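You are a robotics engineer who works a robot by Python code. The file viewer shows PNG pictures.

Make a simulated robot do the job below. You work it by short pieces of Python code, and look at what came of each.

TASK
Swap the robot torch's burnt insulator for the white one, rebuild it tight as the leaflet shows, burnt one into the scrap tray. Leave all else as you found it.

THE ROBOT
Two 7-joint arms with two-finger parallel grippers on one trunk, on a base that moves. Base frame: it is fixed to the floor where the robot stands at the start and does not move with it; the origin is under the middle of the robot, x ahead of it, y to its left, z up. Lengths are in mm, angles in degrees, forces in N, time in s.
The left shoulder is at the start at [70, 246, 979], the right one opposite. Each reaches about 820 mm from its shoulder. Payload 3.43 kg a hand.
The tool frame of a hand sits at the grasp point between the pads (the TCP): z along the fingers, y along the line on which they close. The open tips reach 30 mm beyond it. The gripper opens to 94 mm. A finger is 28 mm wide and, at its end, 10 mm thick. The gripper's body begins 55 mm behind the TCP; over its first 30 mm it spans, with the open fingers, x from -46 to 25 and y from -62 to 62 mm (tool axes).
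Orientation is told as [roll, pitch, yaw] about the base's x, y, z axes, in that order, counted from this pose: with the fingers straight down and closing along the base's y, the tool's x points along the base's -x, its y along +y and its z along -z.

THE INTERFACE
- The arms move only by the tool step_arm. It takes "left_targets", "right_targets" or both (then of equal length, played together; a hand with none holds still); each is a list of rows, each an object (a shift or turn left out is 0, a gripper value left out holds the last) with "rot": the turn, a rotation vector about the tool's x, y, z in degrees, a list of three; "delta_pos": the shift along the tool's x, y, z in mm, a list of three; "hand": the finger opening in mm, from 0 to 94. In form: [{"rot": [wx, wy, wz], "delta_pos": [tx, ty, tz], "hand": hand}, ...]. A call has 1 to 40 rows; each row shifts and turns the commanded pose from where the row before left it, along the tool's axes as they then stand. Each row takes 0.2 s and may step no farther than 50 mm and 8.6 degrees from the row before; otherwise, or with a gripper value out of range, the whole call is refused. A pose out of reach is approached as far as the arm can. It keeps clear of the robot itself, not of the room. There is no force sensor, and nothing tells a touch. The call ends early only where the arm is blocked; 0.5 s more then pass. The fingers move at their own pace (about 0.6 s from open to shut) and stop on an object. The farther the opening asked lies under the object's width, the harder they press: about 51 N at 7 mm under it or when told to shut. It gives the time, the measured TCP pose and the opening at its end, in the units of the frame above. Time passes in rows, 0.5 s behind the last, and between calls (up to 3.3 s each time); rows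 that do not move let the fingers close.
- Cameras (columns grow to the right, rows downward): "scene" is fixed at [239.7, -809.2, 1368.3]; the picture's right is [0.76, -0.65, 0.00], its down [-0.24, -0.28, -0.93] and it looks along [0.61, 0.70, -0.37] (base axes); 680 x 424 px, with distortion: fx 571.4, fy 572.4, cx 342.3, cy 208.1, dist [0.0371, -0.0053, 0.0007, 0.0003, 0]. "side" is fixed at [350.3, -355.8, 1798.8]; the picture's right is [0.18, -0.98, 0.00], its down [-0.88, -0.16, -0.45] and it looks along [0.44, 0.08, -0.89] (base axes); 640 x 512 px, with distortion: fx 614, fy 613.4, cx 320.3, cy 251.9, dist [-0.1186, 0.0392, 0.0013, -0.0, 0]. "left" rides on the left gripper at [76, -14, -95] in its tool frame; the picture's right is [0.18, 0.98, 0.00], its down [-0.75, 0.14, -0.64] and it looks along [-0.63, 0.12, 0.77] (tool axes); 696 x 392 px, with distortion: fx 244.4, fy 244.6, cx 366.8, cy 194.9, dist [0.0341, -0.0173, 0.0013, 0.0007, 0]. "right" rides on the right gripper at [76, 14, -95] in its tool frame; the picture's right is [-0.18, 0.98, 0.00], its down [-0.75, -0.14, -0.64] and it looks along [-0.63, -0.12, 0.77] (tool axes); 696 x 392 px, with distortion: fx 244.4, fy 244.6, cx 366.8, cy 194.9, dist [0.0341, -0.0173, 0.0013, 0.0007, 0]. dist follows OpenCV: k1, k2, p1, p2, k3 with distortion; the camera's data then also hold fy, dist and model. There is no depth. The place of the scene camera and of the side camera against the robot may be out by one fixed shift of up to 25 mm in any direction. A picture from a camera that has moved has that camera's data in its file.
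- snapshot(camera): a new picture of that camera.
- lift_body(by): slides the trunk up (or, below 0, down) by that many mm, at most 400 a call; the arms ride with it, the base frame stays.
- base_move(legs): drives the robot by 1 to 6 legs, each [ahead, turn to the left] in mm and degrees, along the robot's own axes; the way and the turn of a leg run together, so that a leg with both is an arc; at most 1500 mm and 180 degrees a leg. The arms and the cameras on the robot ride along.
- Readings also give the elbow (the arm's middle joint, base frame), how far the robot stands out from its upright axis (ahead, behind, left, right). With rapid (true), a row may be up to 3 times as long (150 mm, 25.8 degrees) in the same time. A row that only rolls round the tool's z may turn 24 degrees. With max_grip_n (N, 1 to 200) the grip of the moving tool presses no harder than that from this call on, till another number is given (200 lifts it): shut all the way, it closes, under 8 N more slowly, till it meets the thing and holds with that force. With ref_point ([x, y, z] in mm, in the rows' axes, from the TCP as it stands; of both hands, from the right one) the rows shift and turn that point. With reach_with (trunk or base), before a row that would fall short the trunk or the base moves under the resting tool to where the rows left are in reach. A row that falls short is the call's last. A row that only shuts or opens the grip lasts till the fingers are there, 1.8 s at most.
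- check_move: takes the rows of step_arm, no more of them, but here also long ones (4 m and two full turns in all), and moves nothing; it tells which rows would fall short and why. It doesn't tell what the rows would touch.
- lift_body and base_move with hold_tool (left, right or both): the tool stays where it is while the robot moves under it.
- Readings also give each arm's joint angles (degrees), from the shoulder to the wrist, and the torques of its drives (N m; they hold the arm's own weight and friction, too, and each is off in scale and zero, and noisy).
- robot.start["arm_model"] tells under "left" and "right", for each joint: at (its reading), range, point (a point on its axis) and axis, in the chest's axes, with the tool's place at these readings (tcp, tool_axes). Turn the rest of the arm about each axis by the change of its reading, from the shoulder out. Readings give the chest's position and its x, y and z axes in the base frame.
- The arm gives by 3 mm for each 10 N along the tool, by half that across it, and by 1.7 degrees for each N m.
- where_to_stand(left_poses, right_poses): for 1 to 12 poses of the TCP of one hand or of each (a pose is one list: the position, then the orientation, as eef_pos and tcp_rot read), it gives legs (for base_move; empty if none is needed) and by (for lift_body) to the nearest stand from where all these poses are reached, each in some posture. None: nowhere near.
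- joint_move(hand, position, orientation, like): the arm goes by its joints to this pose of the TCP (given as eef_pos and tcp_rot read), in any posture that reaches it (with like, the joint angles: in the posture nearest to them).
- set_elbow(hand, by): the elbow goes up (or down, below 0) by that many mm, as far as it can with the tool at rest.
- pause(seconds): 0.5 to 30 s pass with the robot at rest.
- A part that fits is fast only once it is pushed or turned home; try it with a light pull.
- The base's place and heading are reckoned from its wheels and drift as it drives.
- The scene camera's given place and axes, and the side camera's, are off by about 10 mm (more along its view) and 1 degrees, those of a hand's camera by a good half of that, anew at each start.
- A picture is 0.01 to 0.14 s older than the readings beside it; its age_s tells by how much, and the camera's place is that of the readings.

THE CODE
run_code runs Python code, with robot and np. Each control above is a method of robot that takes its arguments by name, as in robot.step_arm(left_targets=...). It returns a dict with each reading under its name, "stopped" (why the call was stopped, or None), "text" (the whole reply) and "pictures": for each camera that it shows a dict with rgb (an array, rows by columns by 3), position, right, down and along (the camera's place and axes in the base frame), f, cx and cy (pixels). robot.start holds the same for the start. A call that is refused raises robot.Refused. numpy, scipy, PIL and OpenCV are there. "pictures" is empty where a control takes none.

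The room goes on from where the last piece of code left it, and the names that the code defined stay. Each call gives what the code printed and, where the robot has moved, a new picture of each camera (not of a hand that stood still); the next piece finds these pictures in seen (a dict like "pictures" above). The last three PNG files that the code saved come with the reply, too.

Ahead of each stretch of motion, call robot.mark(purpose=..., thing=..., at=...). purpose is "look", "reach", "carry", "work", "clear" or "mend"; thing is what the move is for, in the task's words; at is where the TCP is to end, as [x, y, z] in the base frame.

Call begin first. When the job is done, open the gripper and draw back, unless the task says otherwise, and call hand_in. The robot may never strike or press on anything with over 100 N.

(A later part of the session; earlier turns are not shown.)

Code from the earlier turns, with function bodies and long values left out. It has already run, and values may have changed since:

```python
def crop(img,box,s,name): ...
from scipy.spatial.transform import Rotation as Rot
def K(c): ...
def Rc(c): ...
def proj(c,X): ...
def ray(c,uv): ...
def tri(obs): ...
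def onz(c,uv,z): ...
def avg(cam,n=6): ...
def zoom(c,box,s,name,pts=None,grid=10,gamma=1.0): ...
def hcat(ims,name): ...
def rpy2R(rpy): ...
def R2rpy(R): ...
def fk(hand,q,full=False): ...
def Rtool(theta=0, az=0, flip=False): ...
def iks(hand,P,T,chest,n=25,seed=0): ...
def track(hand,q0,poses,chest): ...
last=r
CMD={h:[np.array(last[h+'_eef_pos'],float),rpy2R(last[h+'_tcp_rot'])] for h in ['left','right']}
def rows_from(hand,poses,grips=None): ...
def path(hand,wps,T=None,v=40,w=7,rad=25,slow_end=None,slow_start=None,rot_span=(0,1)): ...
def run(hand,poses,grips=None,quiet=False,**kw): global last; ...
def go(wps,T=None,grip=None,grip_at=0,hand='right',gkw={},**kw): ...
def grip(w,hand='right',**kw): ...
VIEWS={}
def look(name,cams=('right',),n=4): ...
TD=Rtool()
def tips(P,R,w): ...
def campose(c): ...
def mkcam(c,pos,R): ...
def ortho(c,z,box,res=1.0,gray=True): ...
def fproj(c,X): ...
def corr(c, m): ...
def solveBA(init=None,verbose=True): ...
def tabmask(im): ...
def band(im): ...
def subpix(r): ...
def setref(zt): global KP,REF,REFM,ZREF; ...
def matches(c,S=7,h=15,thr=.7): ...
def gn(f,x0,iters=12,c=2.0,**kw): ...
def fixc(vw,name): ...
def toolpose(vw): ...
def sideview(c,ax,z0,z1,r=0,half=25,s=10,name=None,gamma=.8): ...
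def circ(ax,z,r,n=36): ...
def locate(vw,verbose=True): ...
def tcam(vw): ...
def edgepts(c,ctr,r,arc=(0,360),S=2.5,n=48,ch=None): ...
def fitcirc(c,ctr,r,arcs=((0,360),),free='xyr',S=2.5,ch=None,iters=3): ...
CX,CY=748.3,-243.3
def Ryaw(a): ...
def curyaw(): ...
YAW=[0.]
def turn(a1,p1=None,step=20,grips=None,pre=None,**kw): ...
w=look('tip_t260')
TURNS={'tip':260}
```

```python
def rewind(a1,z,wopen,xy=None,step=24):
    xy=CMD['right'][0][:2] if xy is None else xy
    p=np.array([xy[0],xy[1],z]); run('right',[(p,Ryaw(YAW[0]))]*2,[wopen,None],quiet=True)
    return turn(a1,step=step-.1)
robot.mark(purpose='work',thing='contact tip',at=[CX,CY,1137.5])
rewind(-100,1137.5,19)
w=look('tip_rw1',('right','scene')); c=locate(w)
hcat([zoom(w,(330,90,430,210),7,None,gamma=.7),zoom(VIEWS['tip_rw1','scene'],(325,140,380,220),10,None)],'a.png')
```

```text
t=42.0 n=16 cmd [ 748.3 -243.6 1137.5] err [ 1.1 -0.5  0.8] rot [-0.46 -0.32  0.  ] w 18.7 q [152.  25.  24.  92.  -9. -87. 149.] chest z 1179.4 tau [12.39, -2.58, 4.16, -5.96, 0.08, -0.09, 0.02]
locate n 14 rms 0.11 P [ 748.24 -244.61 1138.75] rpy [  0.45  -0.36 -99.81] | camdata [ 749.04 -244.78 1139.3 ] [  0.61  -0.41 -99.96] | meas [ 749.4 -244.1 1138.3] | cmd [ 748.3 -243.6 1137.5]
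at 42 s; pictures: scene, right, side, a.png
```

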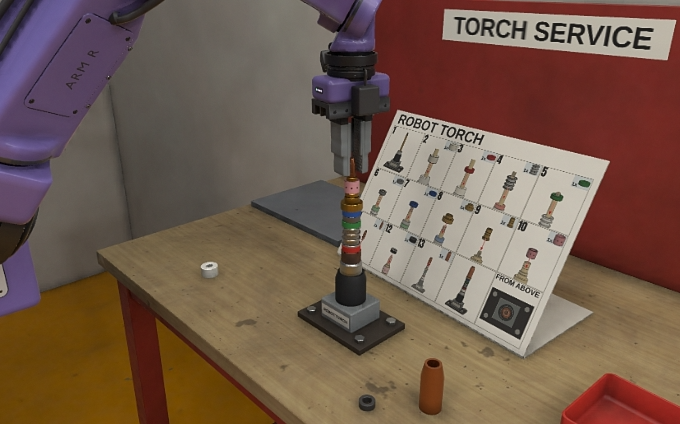

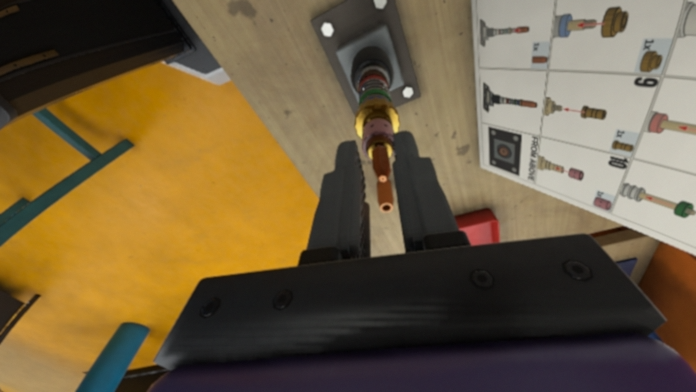

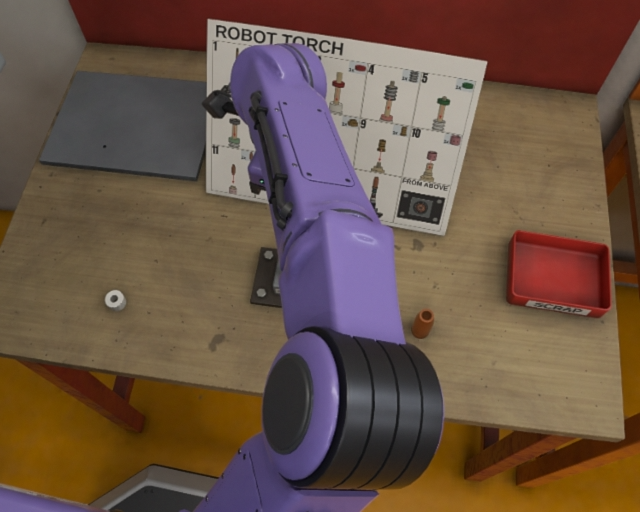

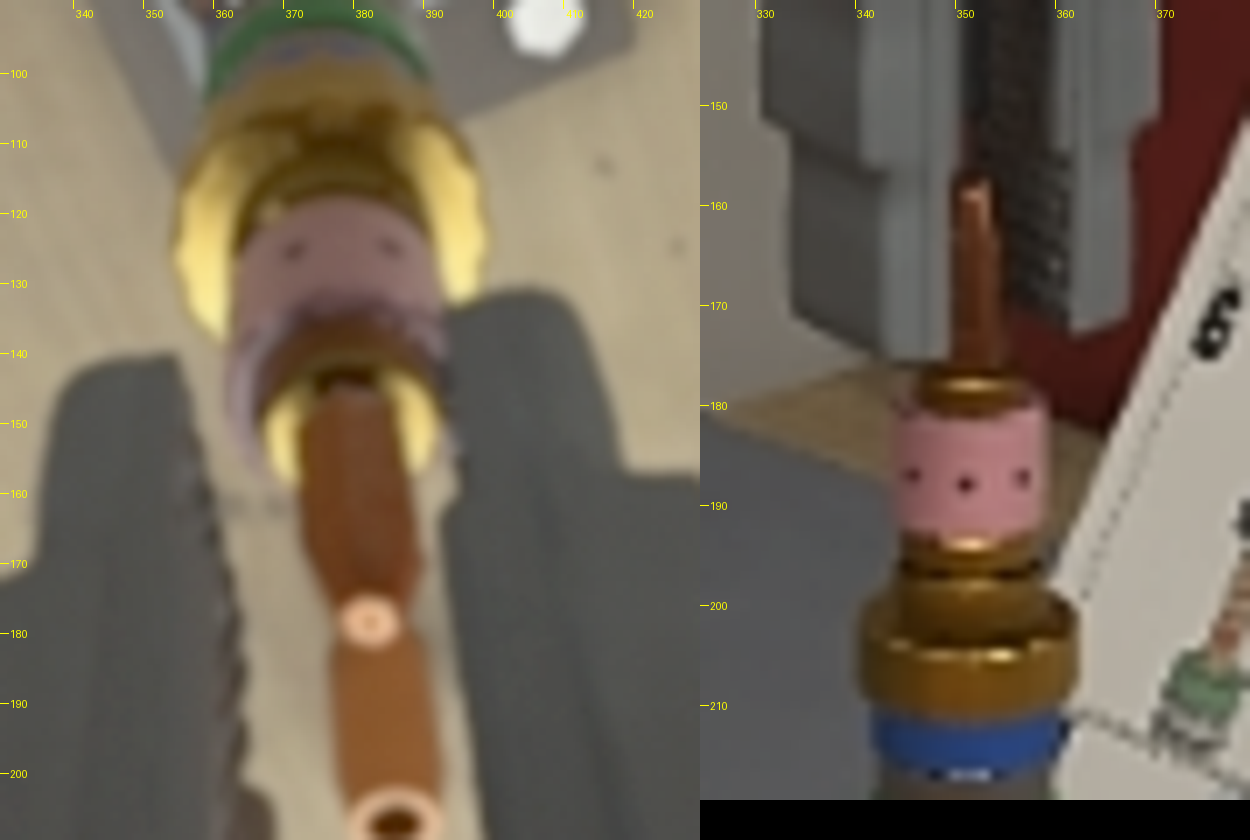

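```python
p=np.array([749.3,-243.3,1136.8])
run('right',[(p,Ryaw(-100))]*2,[14,0])
w=look('tip_g2'); c=locate(w)
robot.mark(purpose='work',thing='contact tip',at=[CX,CY,1141])
turn(90,p1=(CX,CY,1141.5),step=22); TURNS['tip']+=190
w=look('tip_t2a'); c=locate(w)
hcat([zoom(VIEWS['tip_g2','right'],(330,90,430,210),7,None,gamma=.7),zoom(w,(330,90,430,210),7,None,gamma=.7)],'a.png')
```

```text
t=42.6 n=2 cmd [ 749.3 -243.3 1136.8] err [ 1.4 -0.6  1.4] rot [-0.64 -0.19 -0.2 ] w 9.2 q [152.  25.  24.  91.  -9. -87. 149.] chest z 1179.5 tau [11.25, -2.75, 4.4, -5.14, 0.34, -0.02, 0.0]
locate n 15 rms 0.07 P [ 749.86 -244.62 1138.05] rpy [   0.44   -0.47 -100.08] | camdata [ 750.88 -244.96 1137.61] [   0.59   -0.49 -100.05] | meas [ 750.7 -243.9 1138.2] | cmd [ 749.3 -243.3 1136.8]
t=45.1 n=9 cmd [ 748.3 -243.3 1141.5] err [ 2.4 -1.5 -1.6] rot [-0.4  0.  -0.1] w 8.5 q [ 123.   47.   70.   91.  -29. -117.  -10.] chest z 1178.3 tau [16.25, -3.03, 10.93, -2.39, 0.14, 0.19, -0.03]
locate n 16 rms 0.15 P [ 748.79 -245.07 1139.09] rpy [ 0.02  0.28 89.56] | camdata [ 747.87 -246.49 1139.39] [ 0.03  0.46 89.92] | meas [ 750.7 -244.8 1139.9] | cmd [ 748.3 -243.3 1141.5]
at 45 s; pictures: scene, right, side, a.png
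```

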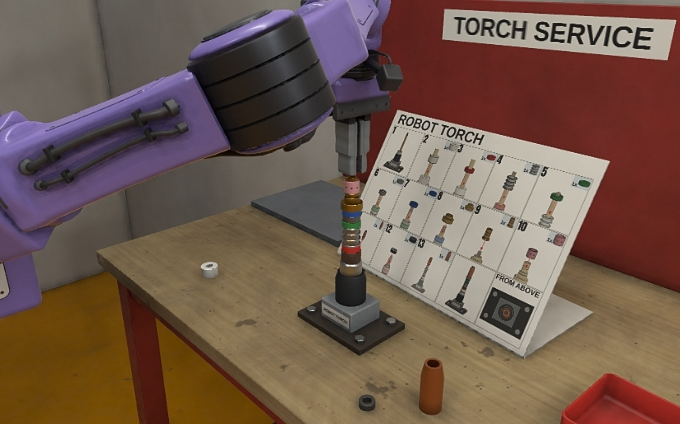

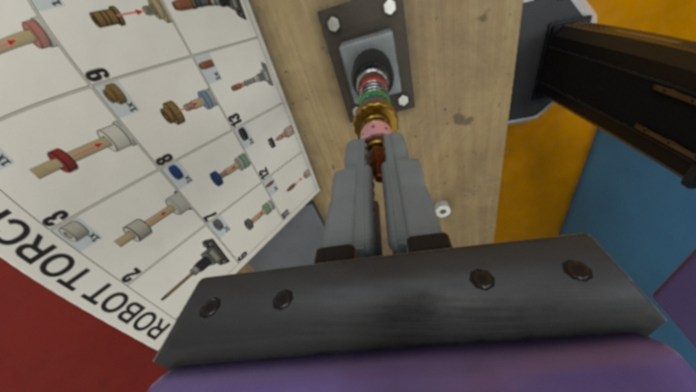

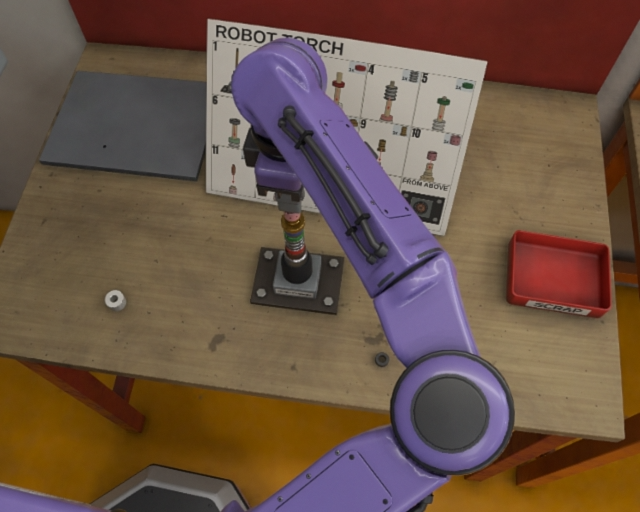

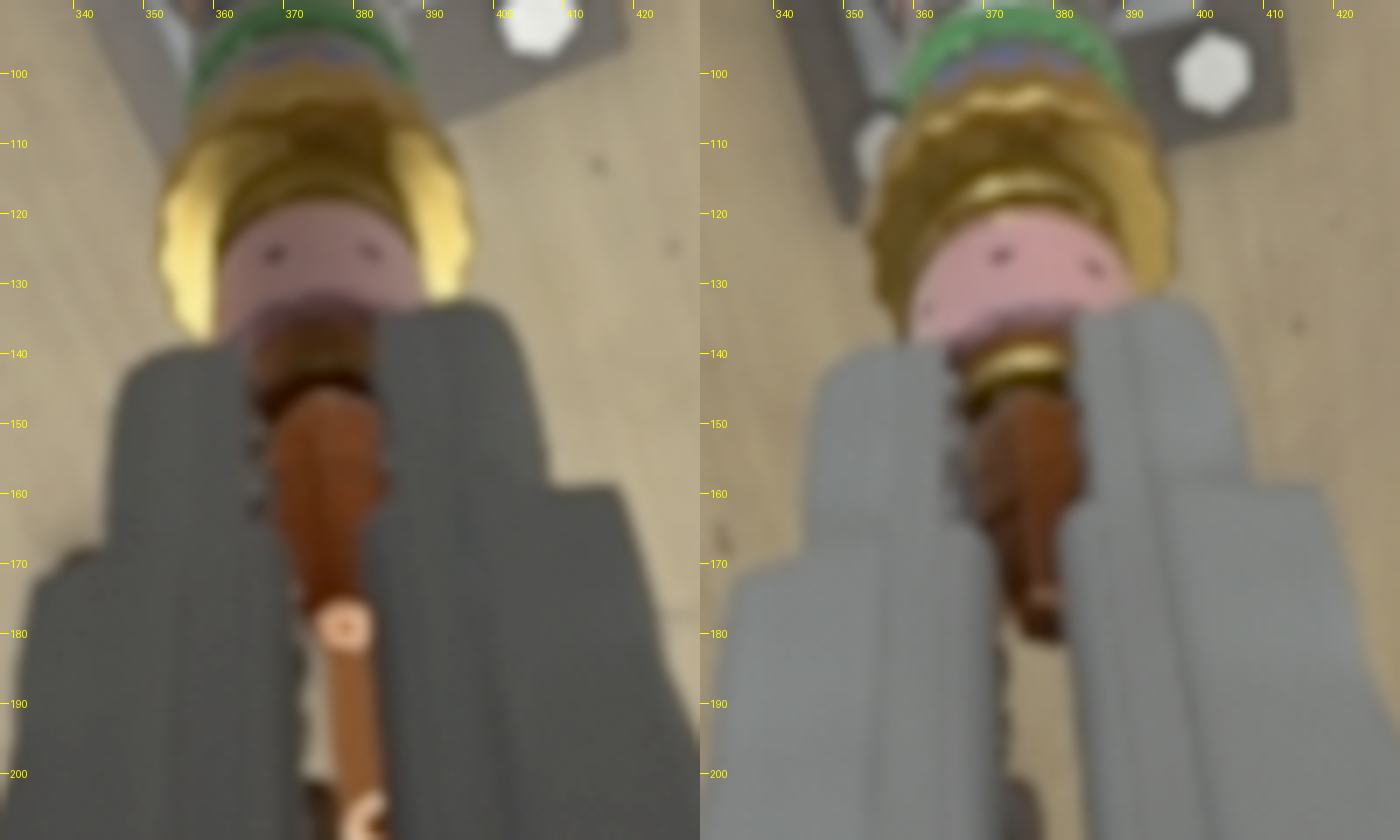

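```python
robot.mark(purpose='work',thing='contact tip',at=[CX,CY,1142.5])
turn(260,p1=(CX-.5,CY,1142.5),step=22); TURNS['tip']+=170
w=look('tip_t2b'); c=locate(w)
hcat([zoom(VIEWS['tip_t260','right'],(330,90,430,210),7,None,gamma=.7),zoom(w,(330,90,430,210),7,None,gamma=.7)],'a.png')
```

```text
t=47.3 n=8 cmd [ 747.8 -243.3 1142.5] err [ 3.7 -0.7 -2.7] rot [-0.04 -0.2  -0.2 ] w 8.5 q [  93.   47.  110.   91.  -27. -148. -155.] chest z 1177.8 tau [17.3, 0.29, 10.63, 0.02, 0.1, -0.4, -0.04]
locate n 15 rms 0.07 P [ 749.43 -244.69 1139.49] rpy [   0.35   -0.1  -100.48] | camdata [ 749.88 -244.62 1141.26] [   0.29   -0.17 -100.13] | meas [ 751.5 -244.  1139.8] | cmd [ 747.8 -243.3 1142.5]
at 47 s; pictures: scene, right, side, a.png
```

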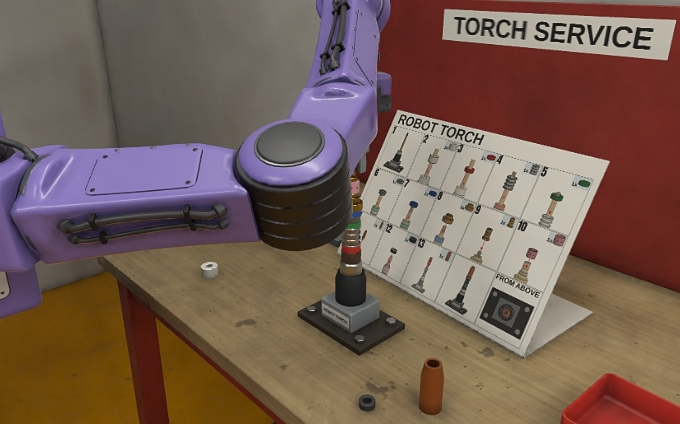

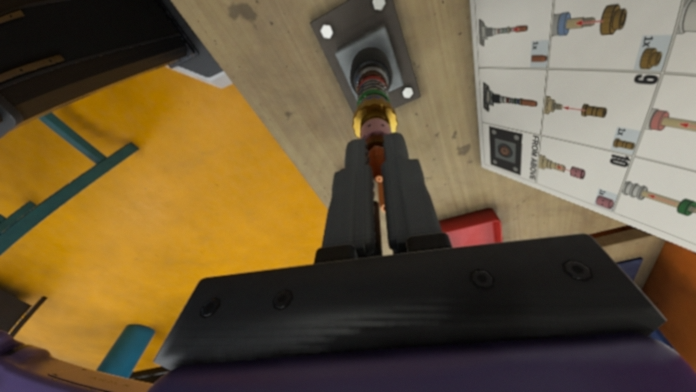

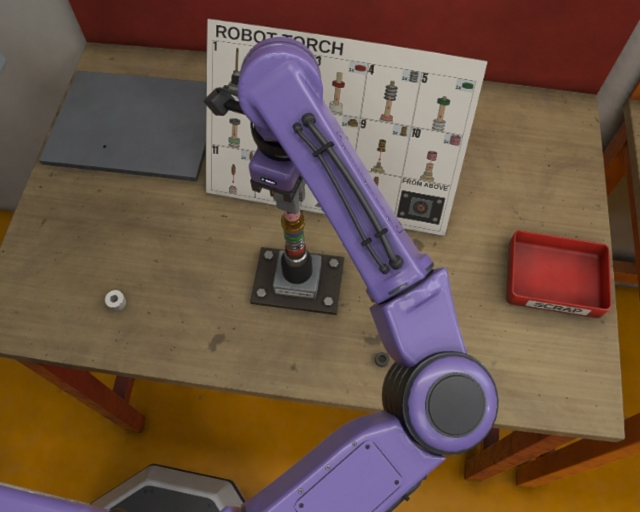

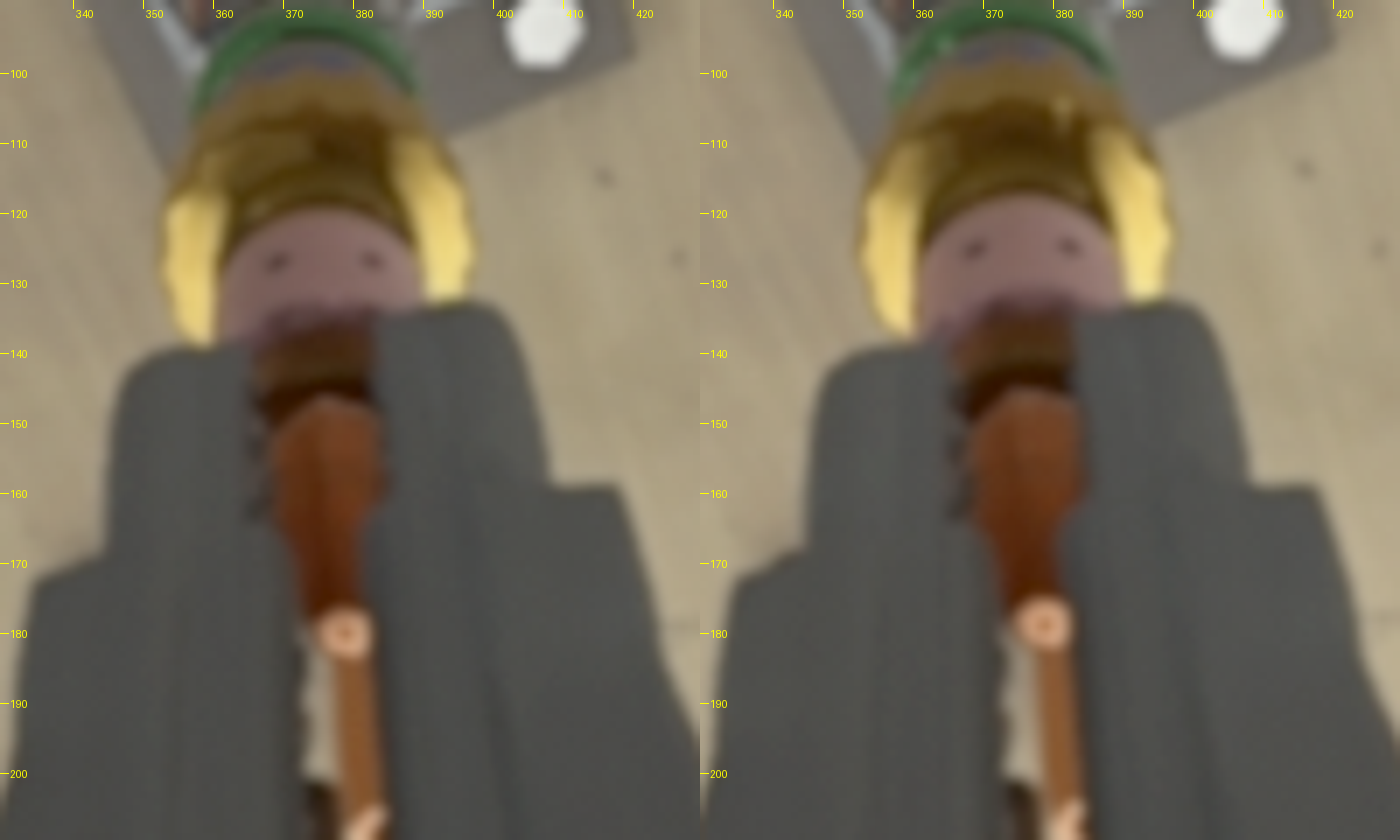

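```python
robot.mark(purpose='work',thing='contact tip',at=[CX,CY,1138])
rewind(-100,1138,19,xy=(749.3,-243.3))
p=np.array([749.3,-243.3,1138.])
run('right',[(p,Ryaw(-100))],[0])
w=look('tip_g3'); c=locate(w)
robot.mark(purpose='work',thing='contact tip',at=[CX,CY,1143.5])
turn(45,p1=(CX,CY,1143.5),step=22); TURNS['tip']+=145
w=look('tip_t3a',('right','scene')); c=locate(w)
hcat([zoom(VIEWS['tip_g3','right'],(330,90,430,210),7,None,gamma=.7),zoom(w,(330,90,430,210),7,None,gamma=.7),zoom(VIEWS['tip_t3a','scene'],(325,140,380,220),10,None)],'a.png')
```

```text
t=52.2 n=16 cmd [ 749.3 -243.3 1138. ] err [ 1.  -0.8  1.2] rot [-0.33 -0.14 -0.2 ] w 18.6 q [152.  26.  25.  91. -10. -87. 150.] chest z 1178.6 tau [12.57, -2.56, 4.27, -6.06, 0.07, -0.21, 0.02]
t=52.7 n=1 cmd [ 749.3 -243.3 1138. ] err [ 1.3 -1.1  0.8] rot [-0.31 -0.05 -0.3 ] w 8.7 q [152.  26.  25.  91. -10. -87. 150.] chest z 1178.6 tau [12.9, -1.64, 4.63, -6.25, 0.0, -0.12, -0.01]
locate n 15 rms 0.1 P [ 750.21 -243.85 1137.8 ] rpy [   0.32   -0.28 -100.32] | camdata [ 750.81 -243.41 1137.57] [   0.37   -0.2  -100.27] | meas [ 750.6 -244.4 1138.8] | cmd [ 749.3 -243.3 1138. ]
t=54.9 n=7 cmd [ 748.3 -243.3 1143.5] err [ 1.4 -1.7 -4.3] rot [-0.35  0.07  0.2 ] w 8.6 q [ 130.   45.   60.   92.  -27. -111.   30.] chest z 1179.7 tau [18.51, -2.57, 11.97, -5.33, -0.46, -0.06, -0.05]
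locate n 42 rms 0.13 P [ 748.24 -244.93 1138.34] rpy [-0.04  0.19 45.01] | camdata [ 748.87 -245.7  1137.88] [ 0.01  0.16 45.21] | meas [ 749.7 -245.  1139.2] | cmd [ 748.3 -243.3 1143.5]
at 55 s; pictures: scene, right, side, a.png
```

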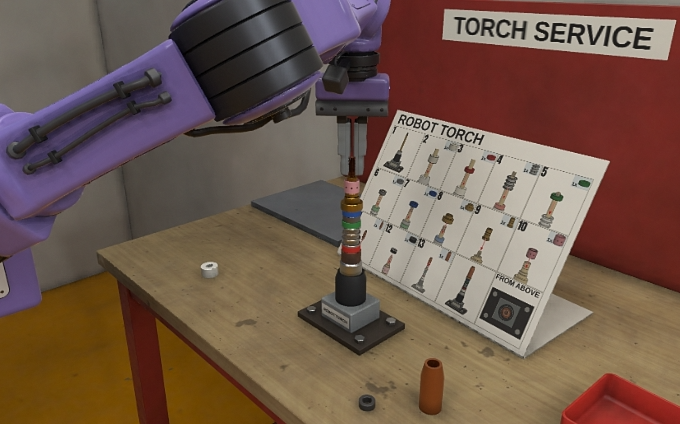

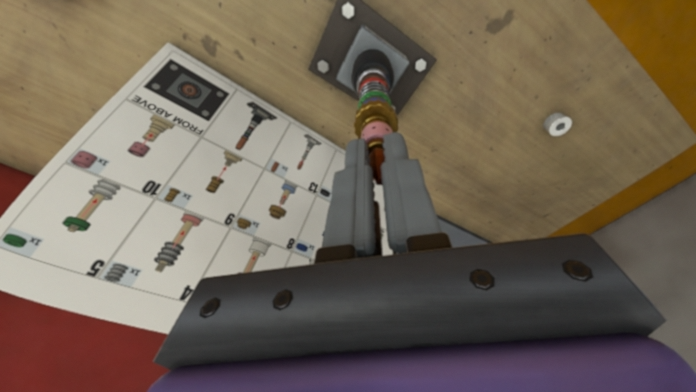

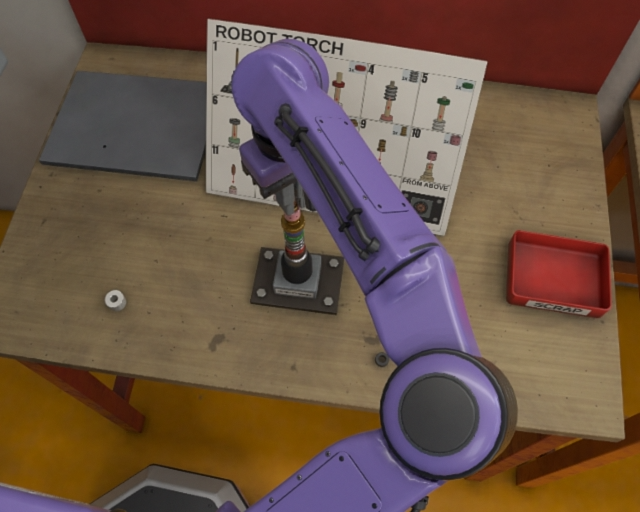

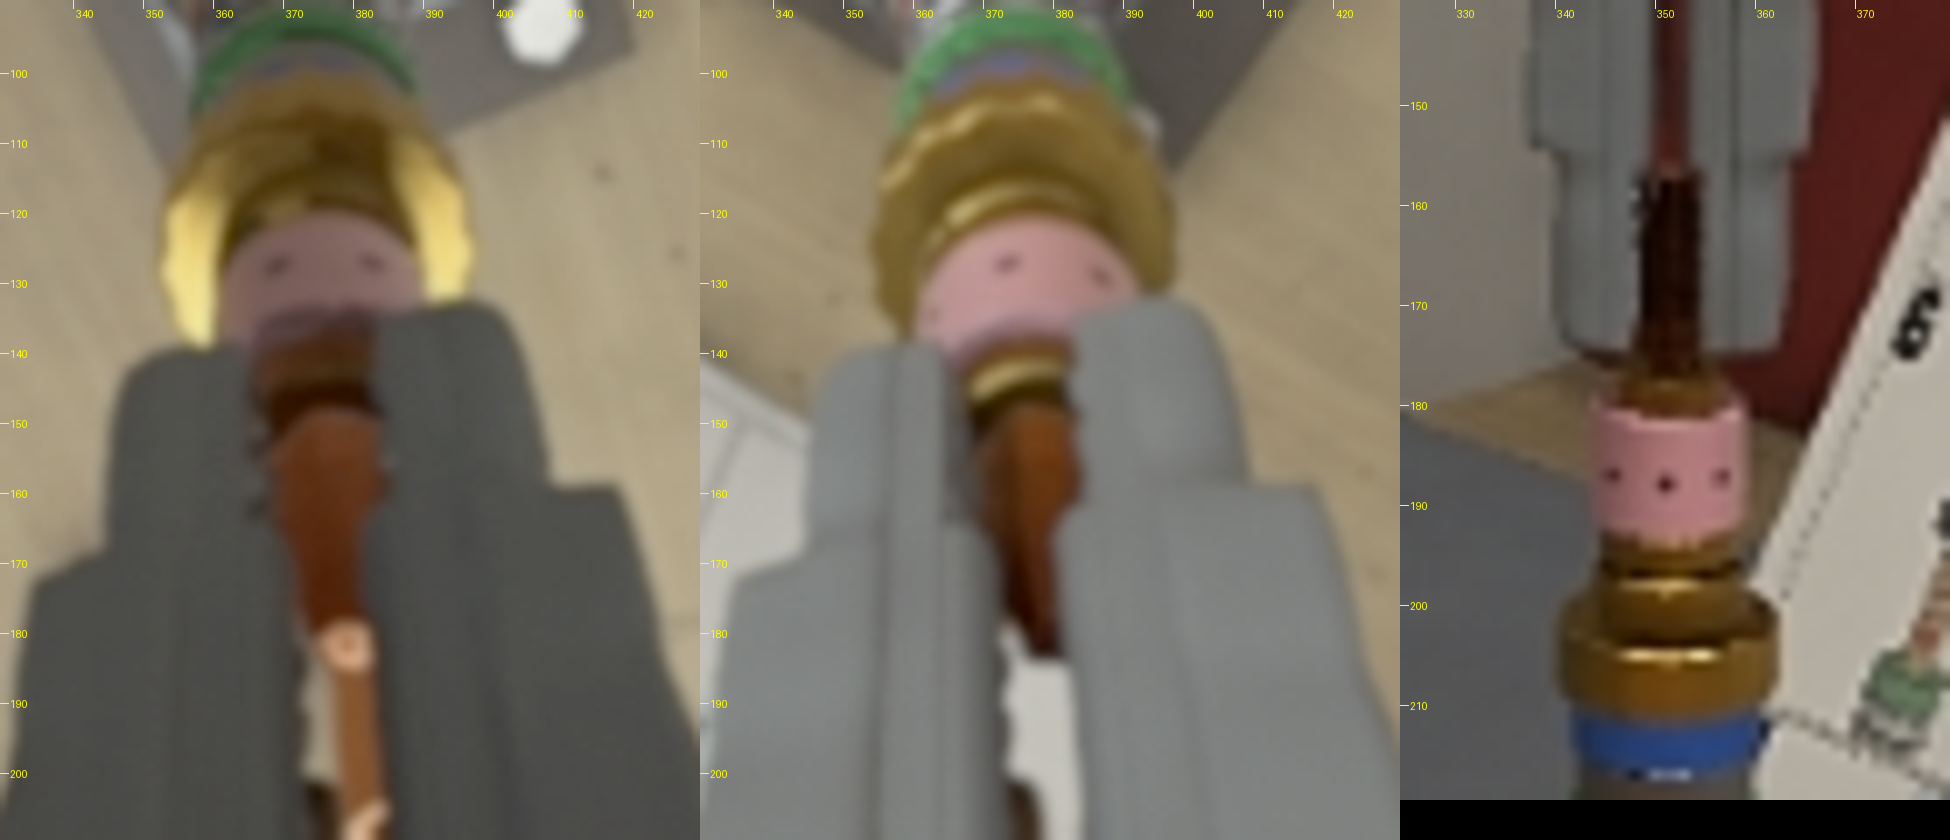

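```python
robot.mark(purpose='work',thing='contact tip',at=[CX,CY,1143])
turn(260,p1=(CX-.5,CY,1143),step=23); TURNS['tip']+=215
w=look('tip_t3b'); c=locate(w); print(TURNS)
hcat([zoom(VIEWS['tip_g3','right'],(330,90,430,210),7,None,gamma=.7),zoom(w,(330,90,430,210),7,None,gamma=.7)],'a.png')
```

```text
t=57.5 n=10 cmd [ 747.8 -243.3 1143. ] err [ 2.8 -0.1 -3. ] rot [-0.25 -0.26 -0.1 ] w 7.9 q [  91.   47.  112.   92.  -27. -150. -153.] chest z 1180.0 tau [19.18, 0.01, 11.96, -0.07, -0.18, -0.39, -0.03]
locate n 15 rms 0.09 P [ 749.11 -244.25 1139.56] rpy [   0.47   -0.11 -100.33] | camdata [ 749.44 -244.45 1139.68] [  0.46  -0.14 -99.83] | meas [ 750.6 -243.4 1140. ] | cmd [ 747.8 -243.3 1143. ]
{'tip': 980}
at 57 s; pictures: scene, right, side, a.png
```

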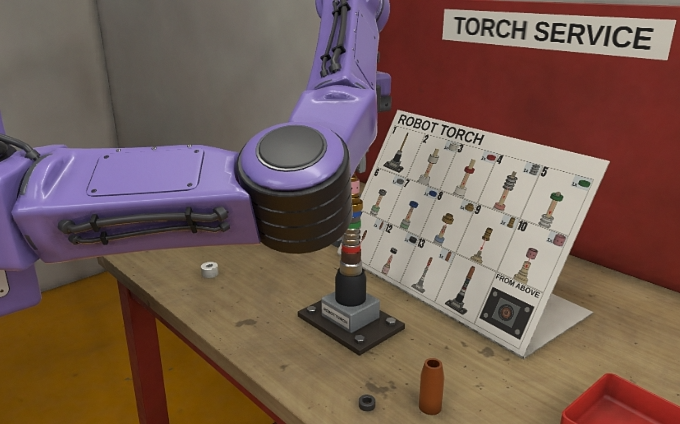

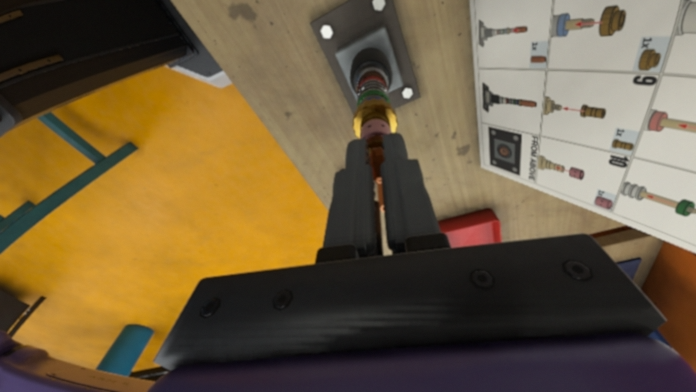

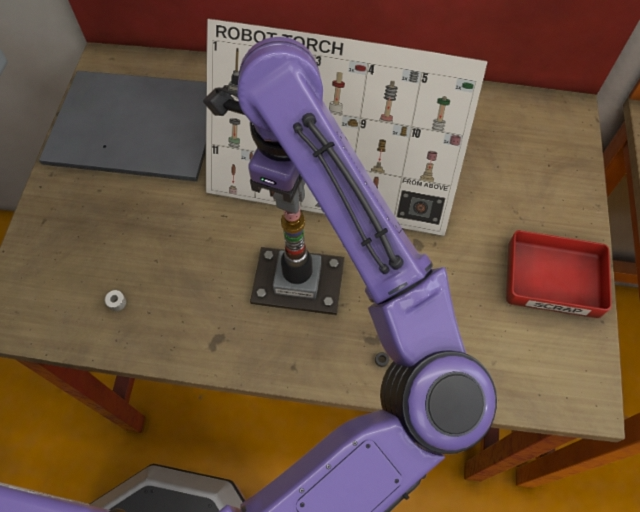

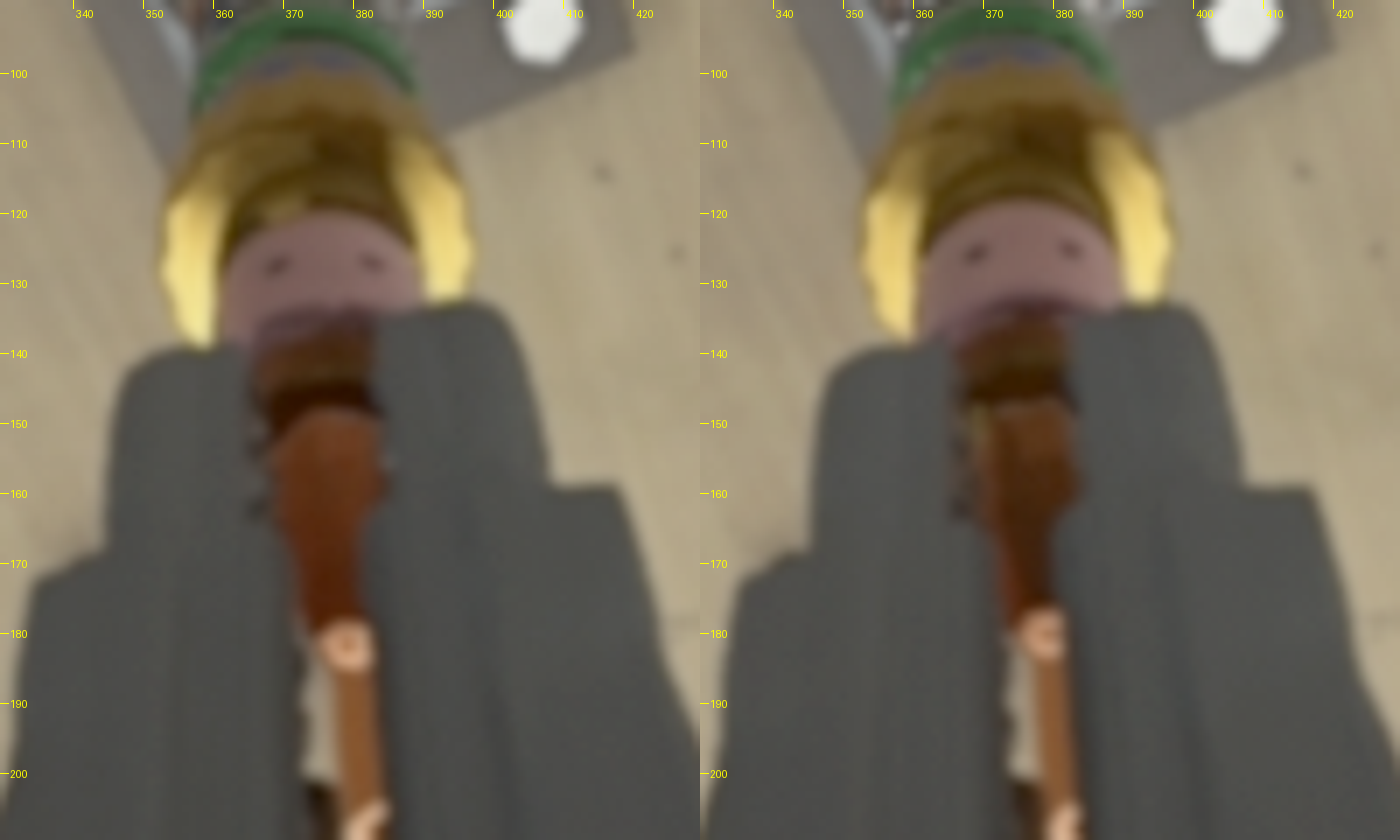

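```python
robot.mark(purpose='work',thing='contact tip',at=[CX,CY,1139])
rewind(-100,1139,19,xy=(749.1,-243.5))
p=np.array([749.1,-243.5,1139.])
run('right',[(p,Ryaw(-100))],[0])
w=look('tip_g4'); c=locate(w)
robot.mark(purpose='work',thing='contact tip',at=[CX,CY,1143.5])
turn(45,p1=(CX,CY,1143.5),step=22); TURNS['tip']+=145
w=look('tip_t4a',('right','scene')); c=locate(w)
hcat([zoom(VIEWS['tip_g4','right'],(330,90,430,210),7,None,gamma=.7),zoom(w,(330,90,430,210),7,None,gamma=.7),zoom(VIEWS['tip_t4a','scene'],(325,140,380,220),10,None,gamma=.7)],'a.png')
```

```text
t=62.4 n=16 cmd [ 749.1 -243.5 1139. ] err [ 2.1 -0.7  0.5] rot [-0.43 -0.13 -0.4 ] w 19.1 q [151.  26.  26.  91. -10. -88. 151.] chest z 1179.0 tau [12.93, -2.65, 4.45, -5.85, 0.08, -0.05, 0.01]
t=63.0 n=1 cmd [ 749.1 -243.5 1139. ] err [ 1.6 -0.9  0.3] rot [-0.35 -0.24 -0.5 ] w 8.0 q [151.  27.  27.  91. -11. -88. 152.] chest z 1179.9 tau [12.61, -1.8, 4.72, -6.25, -0.31, -0.14, 0.03]
locate n 15 rms 0.07 P [ 749.82 -244.27 1138.6 ] rpy [   0.38   -0.36 -100.41] | camdata [ 749.94 -244.2  1138.92] [   0.36   -0.38 -100.28] | meas [ 750.7 -244.4 1139.3] | cmd [ 749.1 -243.5 1139. ]
t=65.0 n=7 cmd [ 748.3 -243.3 1143.5] err [ 1.2 -2.  -3.3] rot [-0.14 -0.    0.  ] w 8.0 q [ 130.   45.   61.   91.  -27. -111.   30.] chest z 1177.7 tau [18.37, -2.48, 11.78, -5.11, -0.42, 0.09, -0.02]
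locate n 41 rms 0.09 P [ 748.66 -244.51 1139.04] rpy [ 0.02  0.14 44.61] | camdata [ 749.22 -245.26 1139.06] [ 0.05  0.1  45.05] | meas [ 749.5 -245.3 1140.2] | cmd [ 748.3 -243.3 1143.5]
at 65 s; pictures: scene, right, side, a.png
```

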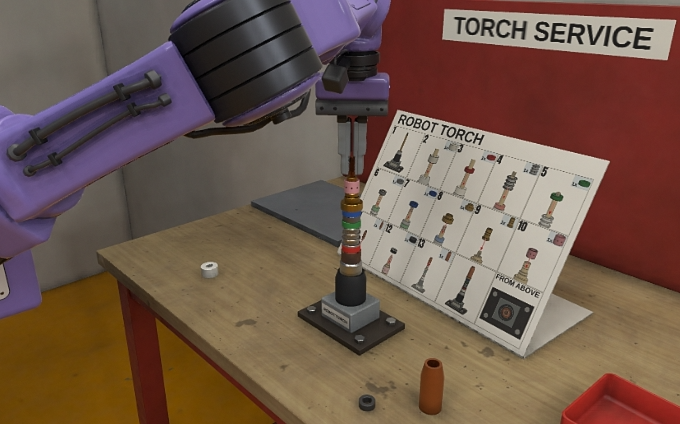

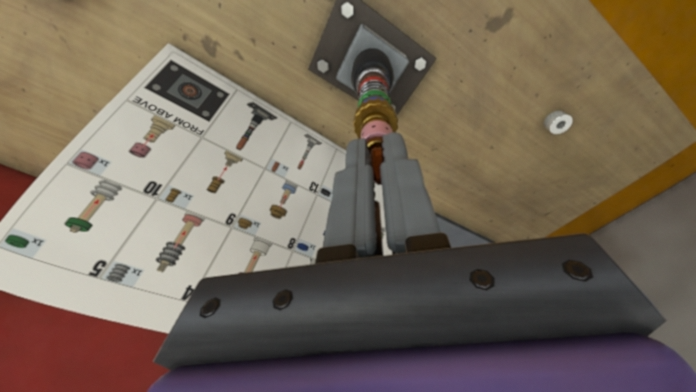

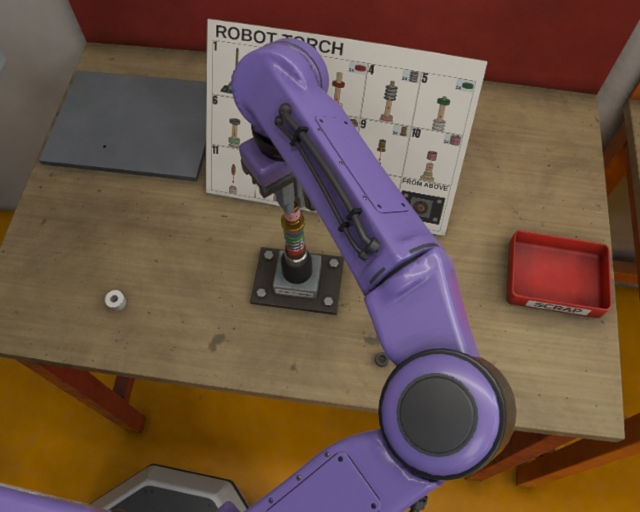

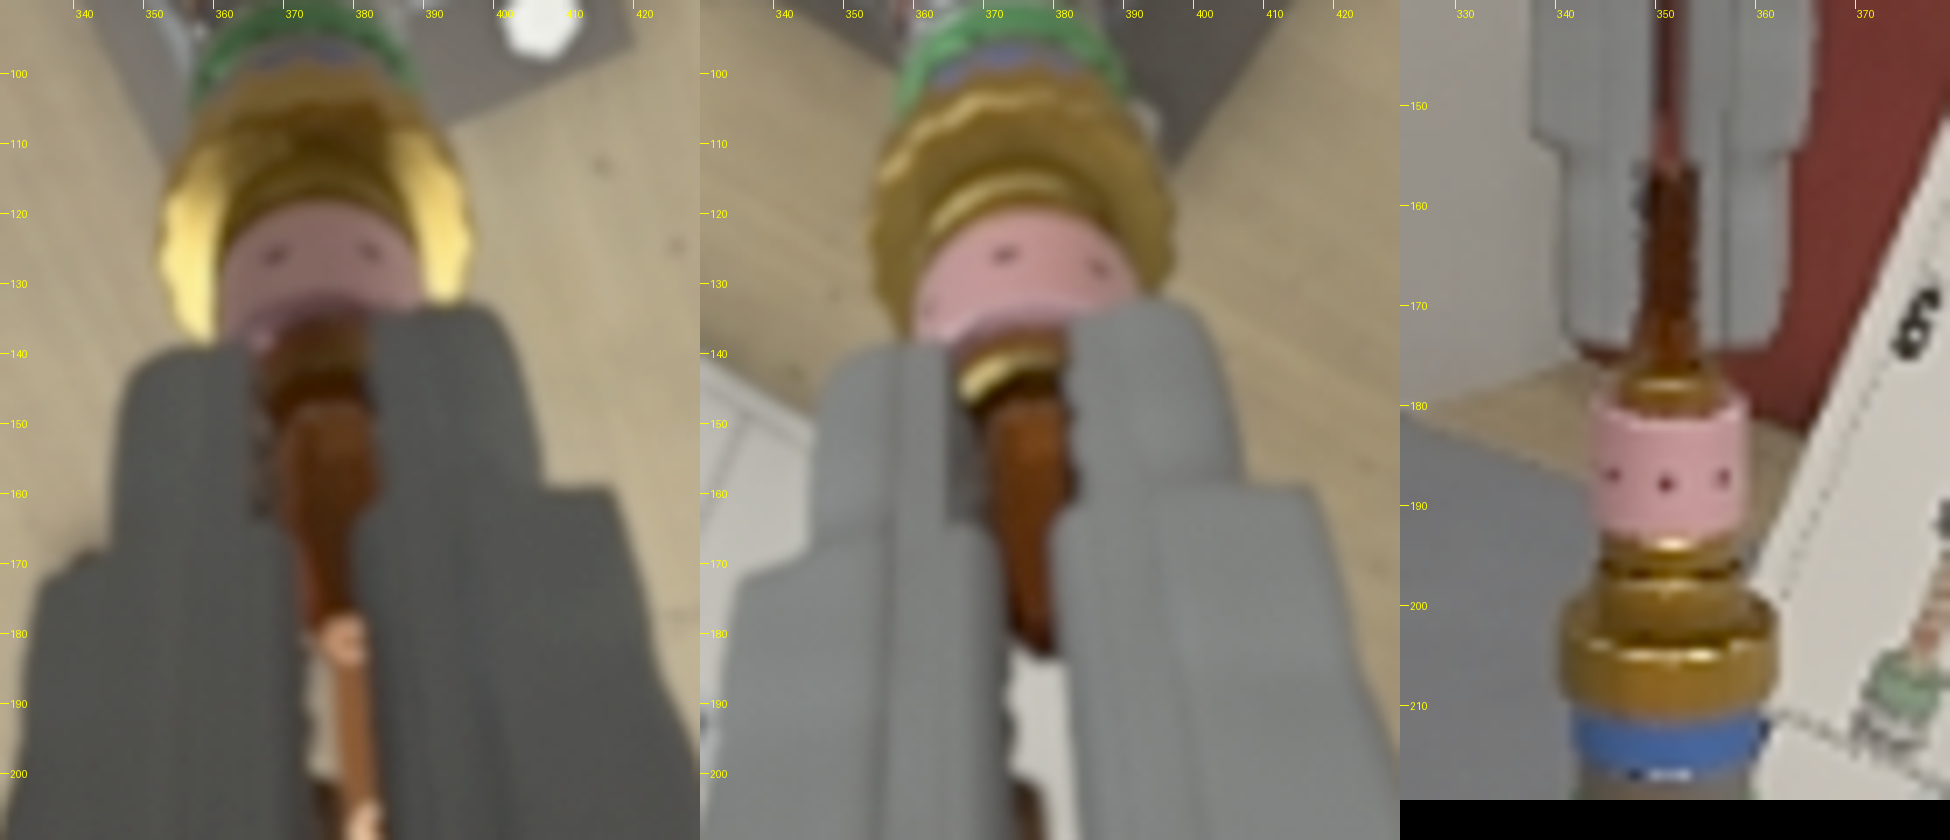

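```python
robot.mark(purpose='work',thing='contact tip',at=[CX,CY,1143.5])
turn(260,p1=(CX-.5,CY,1143.5),step=23); TURNS['tip']+=215
w=look('tip_t4b'); c=locate(w); print(TURNS)
hcat([zoom(VIEWS['tip_g4','right'],(330,90,430,210),7,None,gamma=.7),zoom(w,(330,90,430,210),7,None,gamma=.7)],'a.png')
```

```text
t=67.7 n=10 cmd [ 747.8 -243.3 1143.5] err [ 3.6 -0.7 -2.7] rot [-0.13 -0.18  0.  ] w 8.0 q [  94.   47.  109.   91.  -28. -147. -156.] chest z 1176.4 tau [19.45, 0.61, 11.81, -0.02, -0.35, -0.43, -0.06]
locate n 15 rms 0.09 P [ 749.58 -244.57 1139.79] rpy [   0.28   -0.08 -100.27] | camdata [ 750.4  -245.17 1139.11] [   0.37   -0.07 -100.15] | meas [ 751.4 -244.  1140.8] | cmd [ 747.8 -243.3 1143.5]
{'tip': 1340}
at 68 s; pictures: scene, right, side, a.png
```

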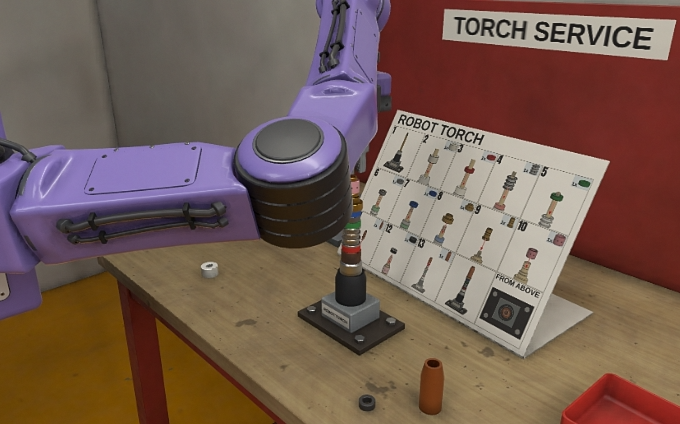

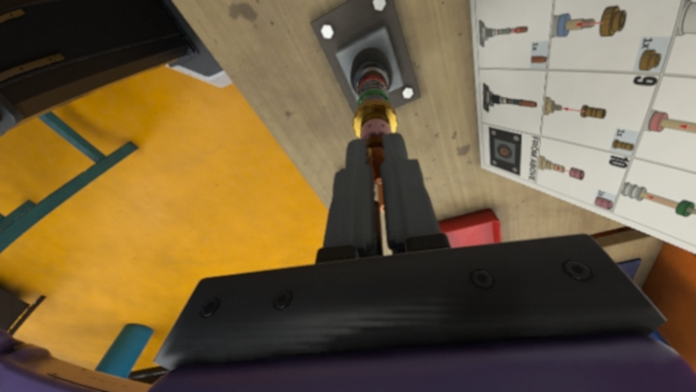

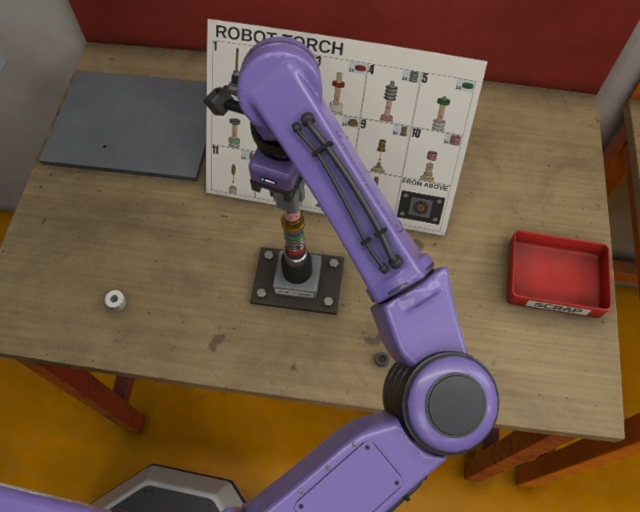

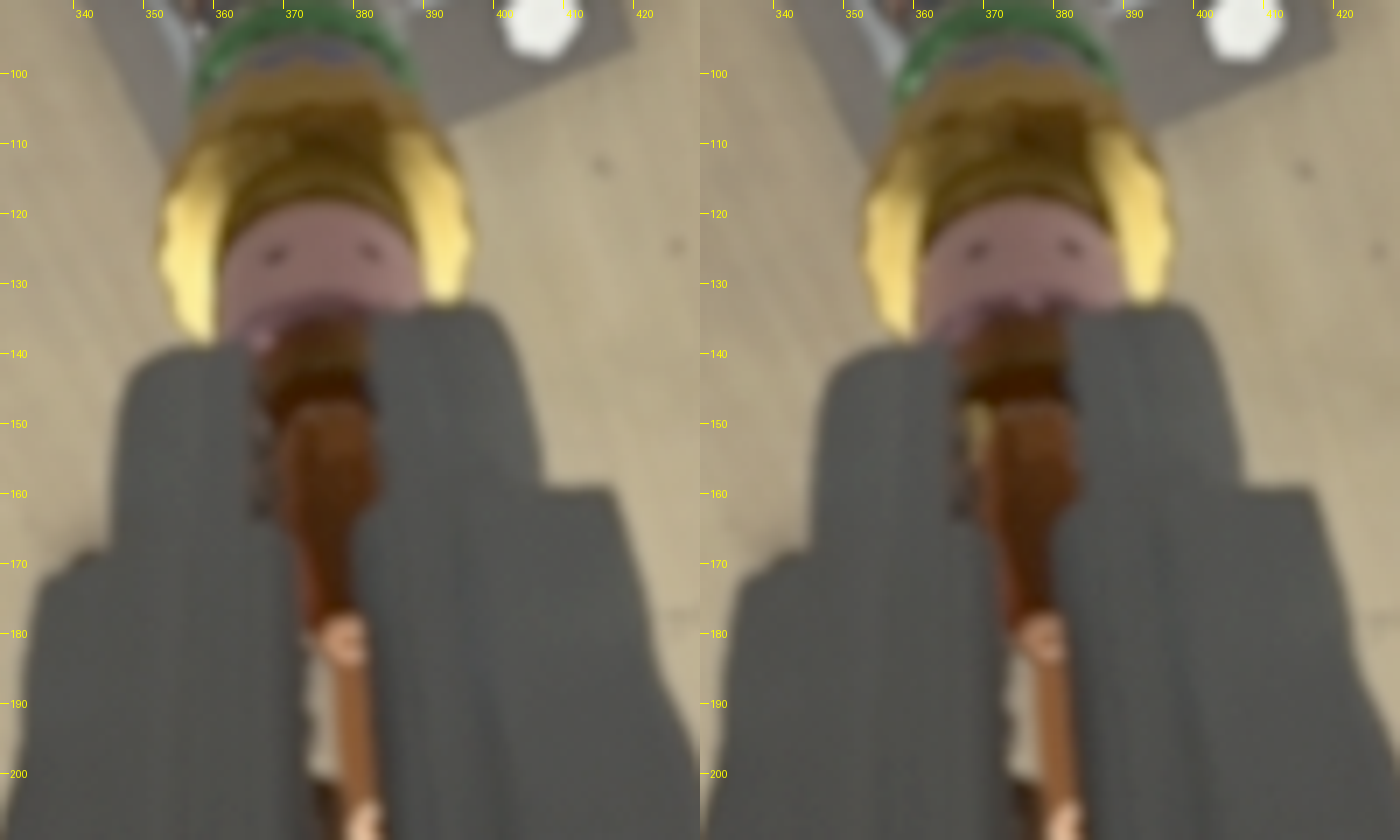

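```python
def unscrew_stroke(name,zg,wopen,rise,a0=-100,a1=260,mid=None,thing='contact tip'):
    robot.mark(purpose='work',thing=thing,at=[CX,CY,zg])
    rewind(a0,zg,wopen,xy=(749.1,-243.5))
    run('right',[(np.array([749.1,-243.5,zg]),Ryaw(a0))],[0])
    k=len([1 for n in VIEWS if n[0].startswith(name+'_s') and n[1]=='right'])
    c0=locate(look(f'{name}_s{k}'))
    robot.mark(purpose='work',thing=thing,at=[CX,CY,zg+rise])
    n=int(np.ceil((a1-a0)/23.5)); ts=np.linspace(0,1,n+1)[1:]
    ps=[(np.array([749.1-1.3*t,-243.5+.2*t,zg+rise*(.7*min(1,t*4)+.3*t)]),Ryaw(a0+(a1-a0)*t)) for t in ts]
    run('right',ps); YAW[0]=a1; TURNS[name]=TURNS.get(name,0)+a1-a0
    c1=locate(look(f'{name}_s{k+1}'))
    print('turned',TURNS[name],'rise',c1['P'][2]-c0['P'][2],'lag',zg+rise-c1['P'][2])
    return c0,c1
c0,c1=unscrew_stroke('tip',1140,19,5)
hcat([zoom(c0,(330,90,430,210),7,None,gamma=.7),zoom(c1,(330,90,430,210),7,None,gamma=.7)],'a.png')
```

```text
t=72.5 n=16 cmd [ 749.1 -243.5 1140. ] err [1.5 0.5 0.8] rot [-0.19 -0.47 -0.1 ] w 18.8 q [152.  25.  24.  91.  -9. -87. 149.] chest z 1177.8 tau [13.33, -2.67, 4.2, -5.64, 0.07, -0.04, 0.02]
t=73.0 n=1 cmd [ 749.1 -243.5 1140. ] err [ 1.3 -0.9  0.4] rot [-0.17 -0.38 -0.2 ] w 8.0 q [152.  25.  24.  91.  -9. -87. 149.] chest z 1177.8 tau [12.7, -1.62, 4.19, -6.78, -0.2, -0.06, 0.0]
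locate n 15 rms 0.09 P [ 749.69 -244.44 1140.04] rpy [   0.57   -0.03 -100.18] | camdata [ 749.93 -244.04 1139.47] [   0.64   -0.01 -100.18] | meas [ 750.4 -244.4 1140.4] | cmd [ 749.1 -243.5 1140. ]
t=77.0 n=16 cmd [ 747.8 -243.3 1145. ] err [ 2.2 -1.6 -0.3] rot [-0.19 -0.47 -0.3 ] w 8.0 q [  94.   47.  110.   91.  -27. -148. -154.] chest z 1178.2 tau [14.2, 0.57, 8.25, 0.48, -0.07, -0.1, -0.04]
locate n 15 rms 0.08 P [ 749.25 -245.34 1144.8 ] rpy [   0.51   -0.09 -100.44] | camdata [ 750.05 -245.85 1145.71] [   0.59   -0.19 -100.3 ] | meas [ 750.  -244.9 1144.7] | cmd [ 747.8 -243.3 1145. ]
turned 1700 rise 4.759138972536903 lag 0.1965373661787453
at 77 s; pictures: scene, right, side, a.png
```

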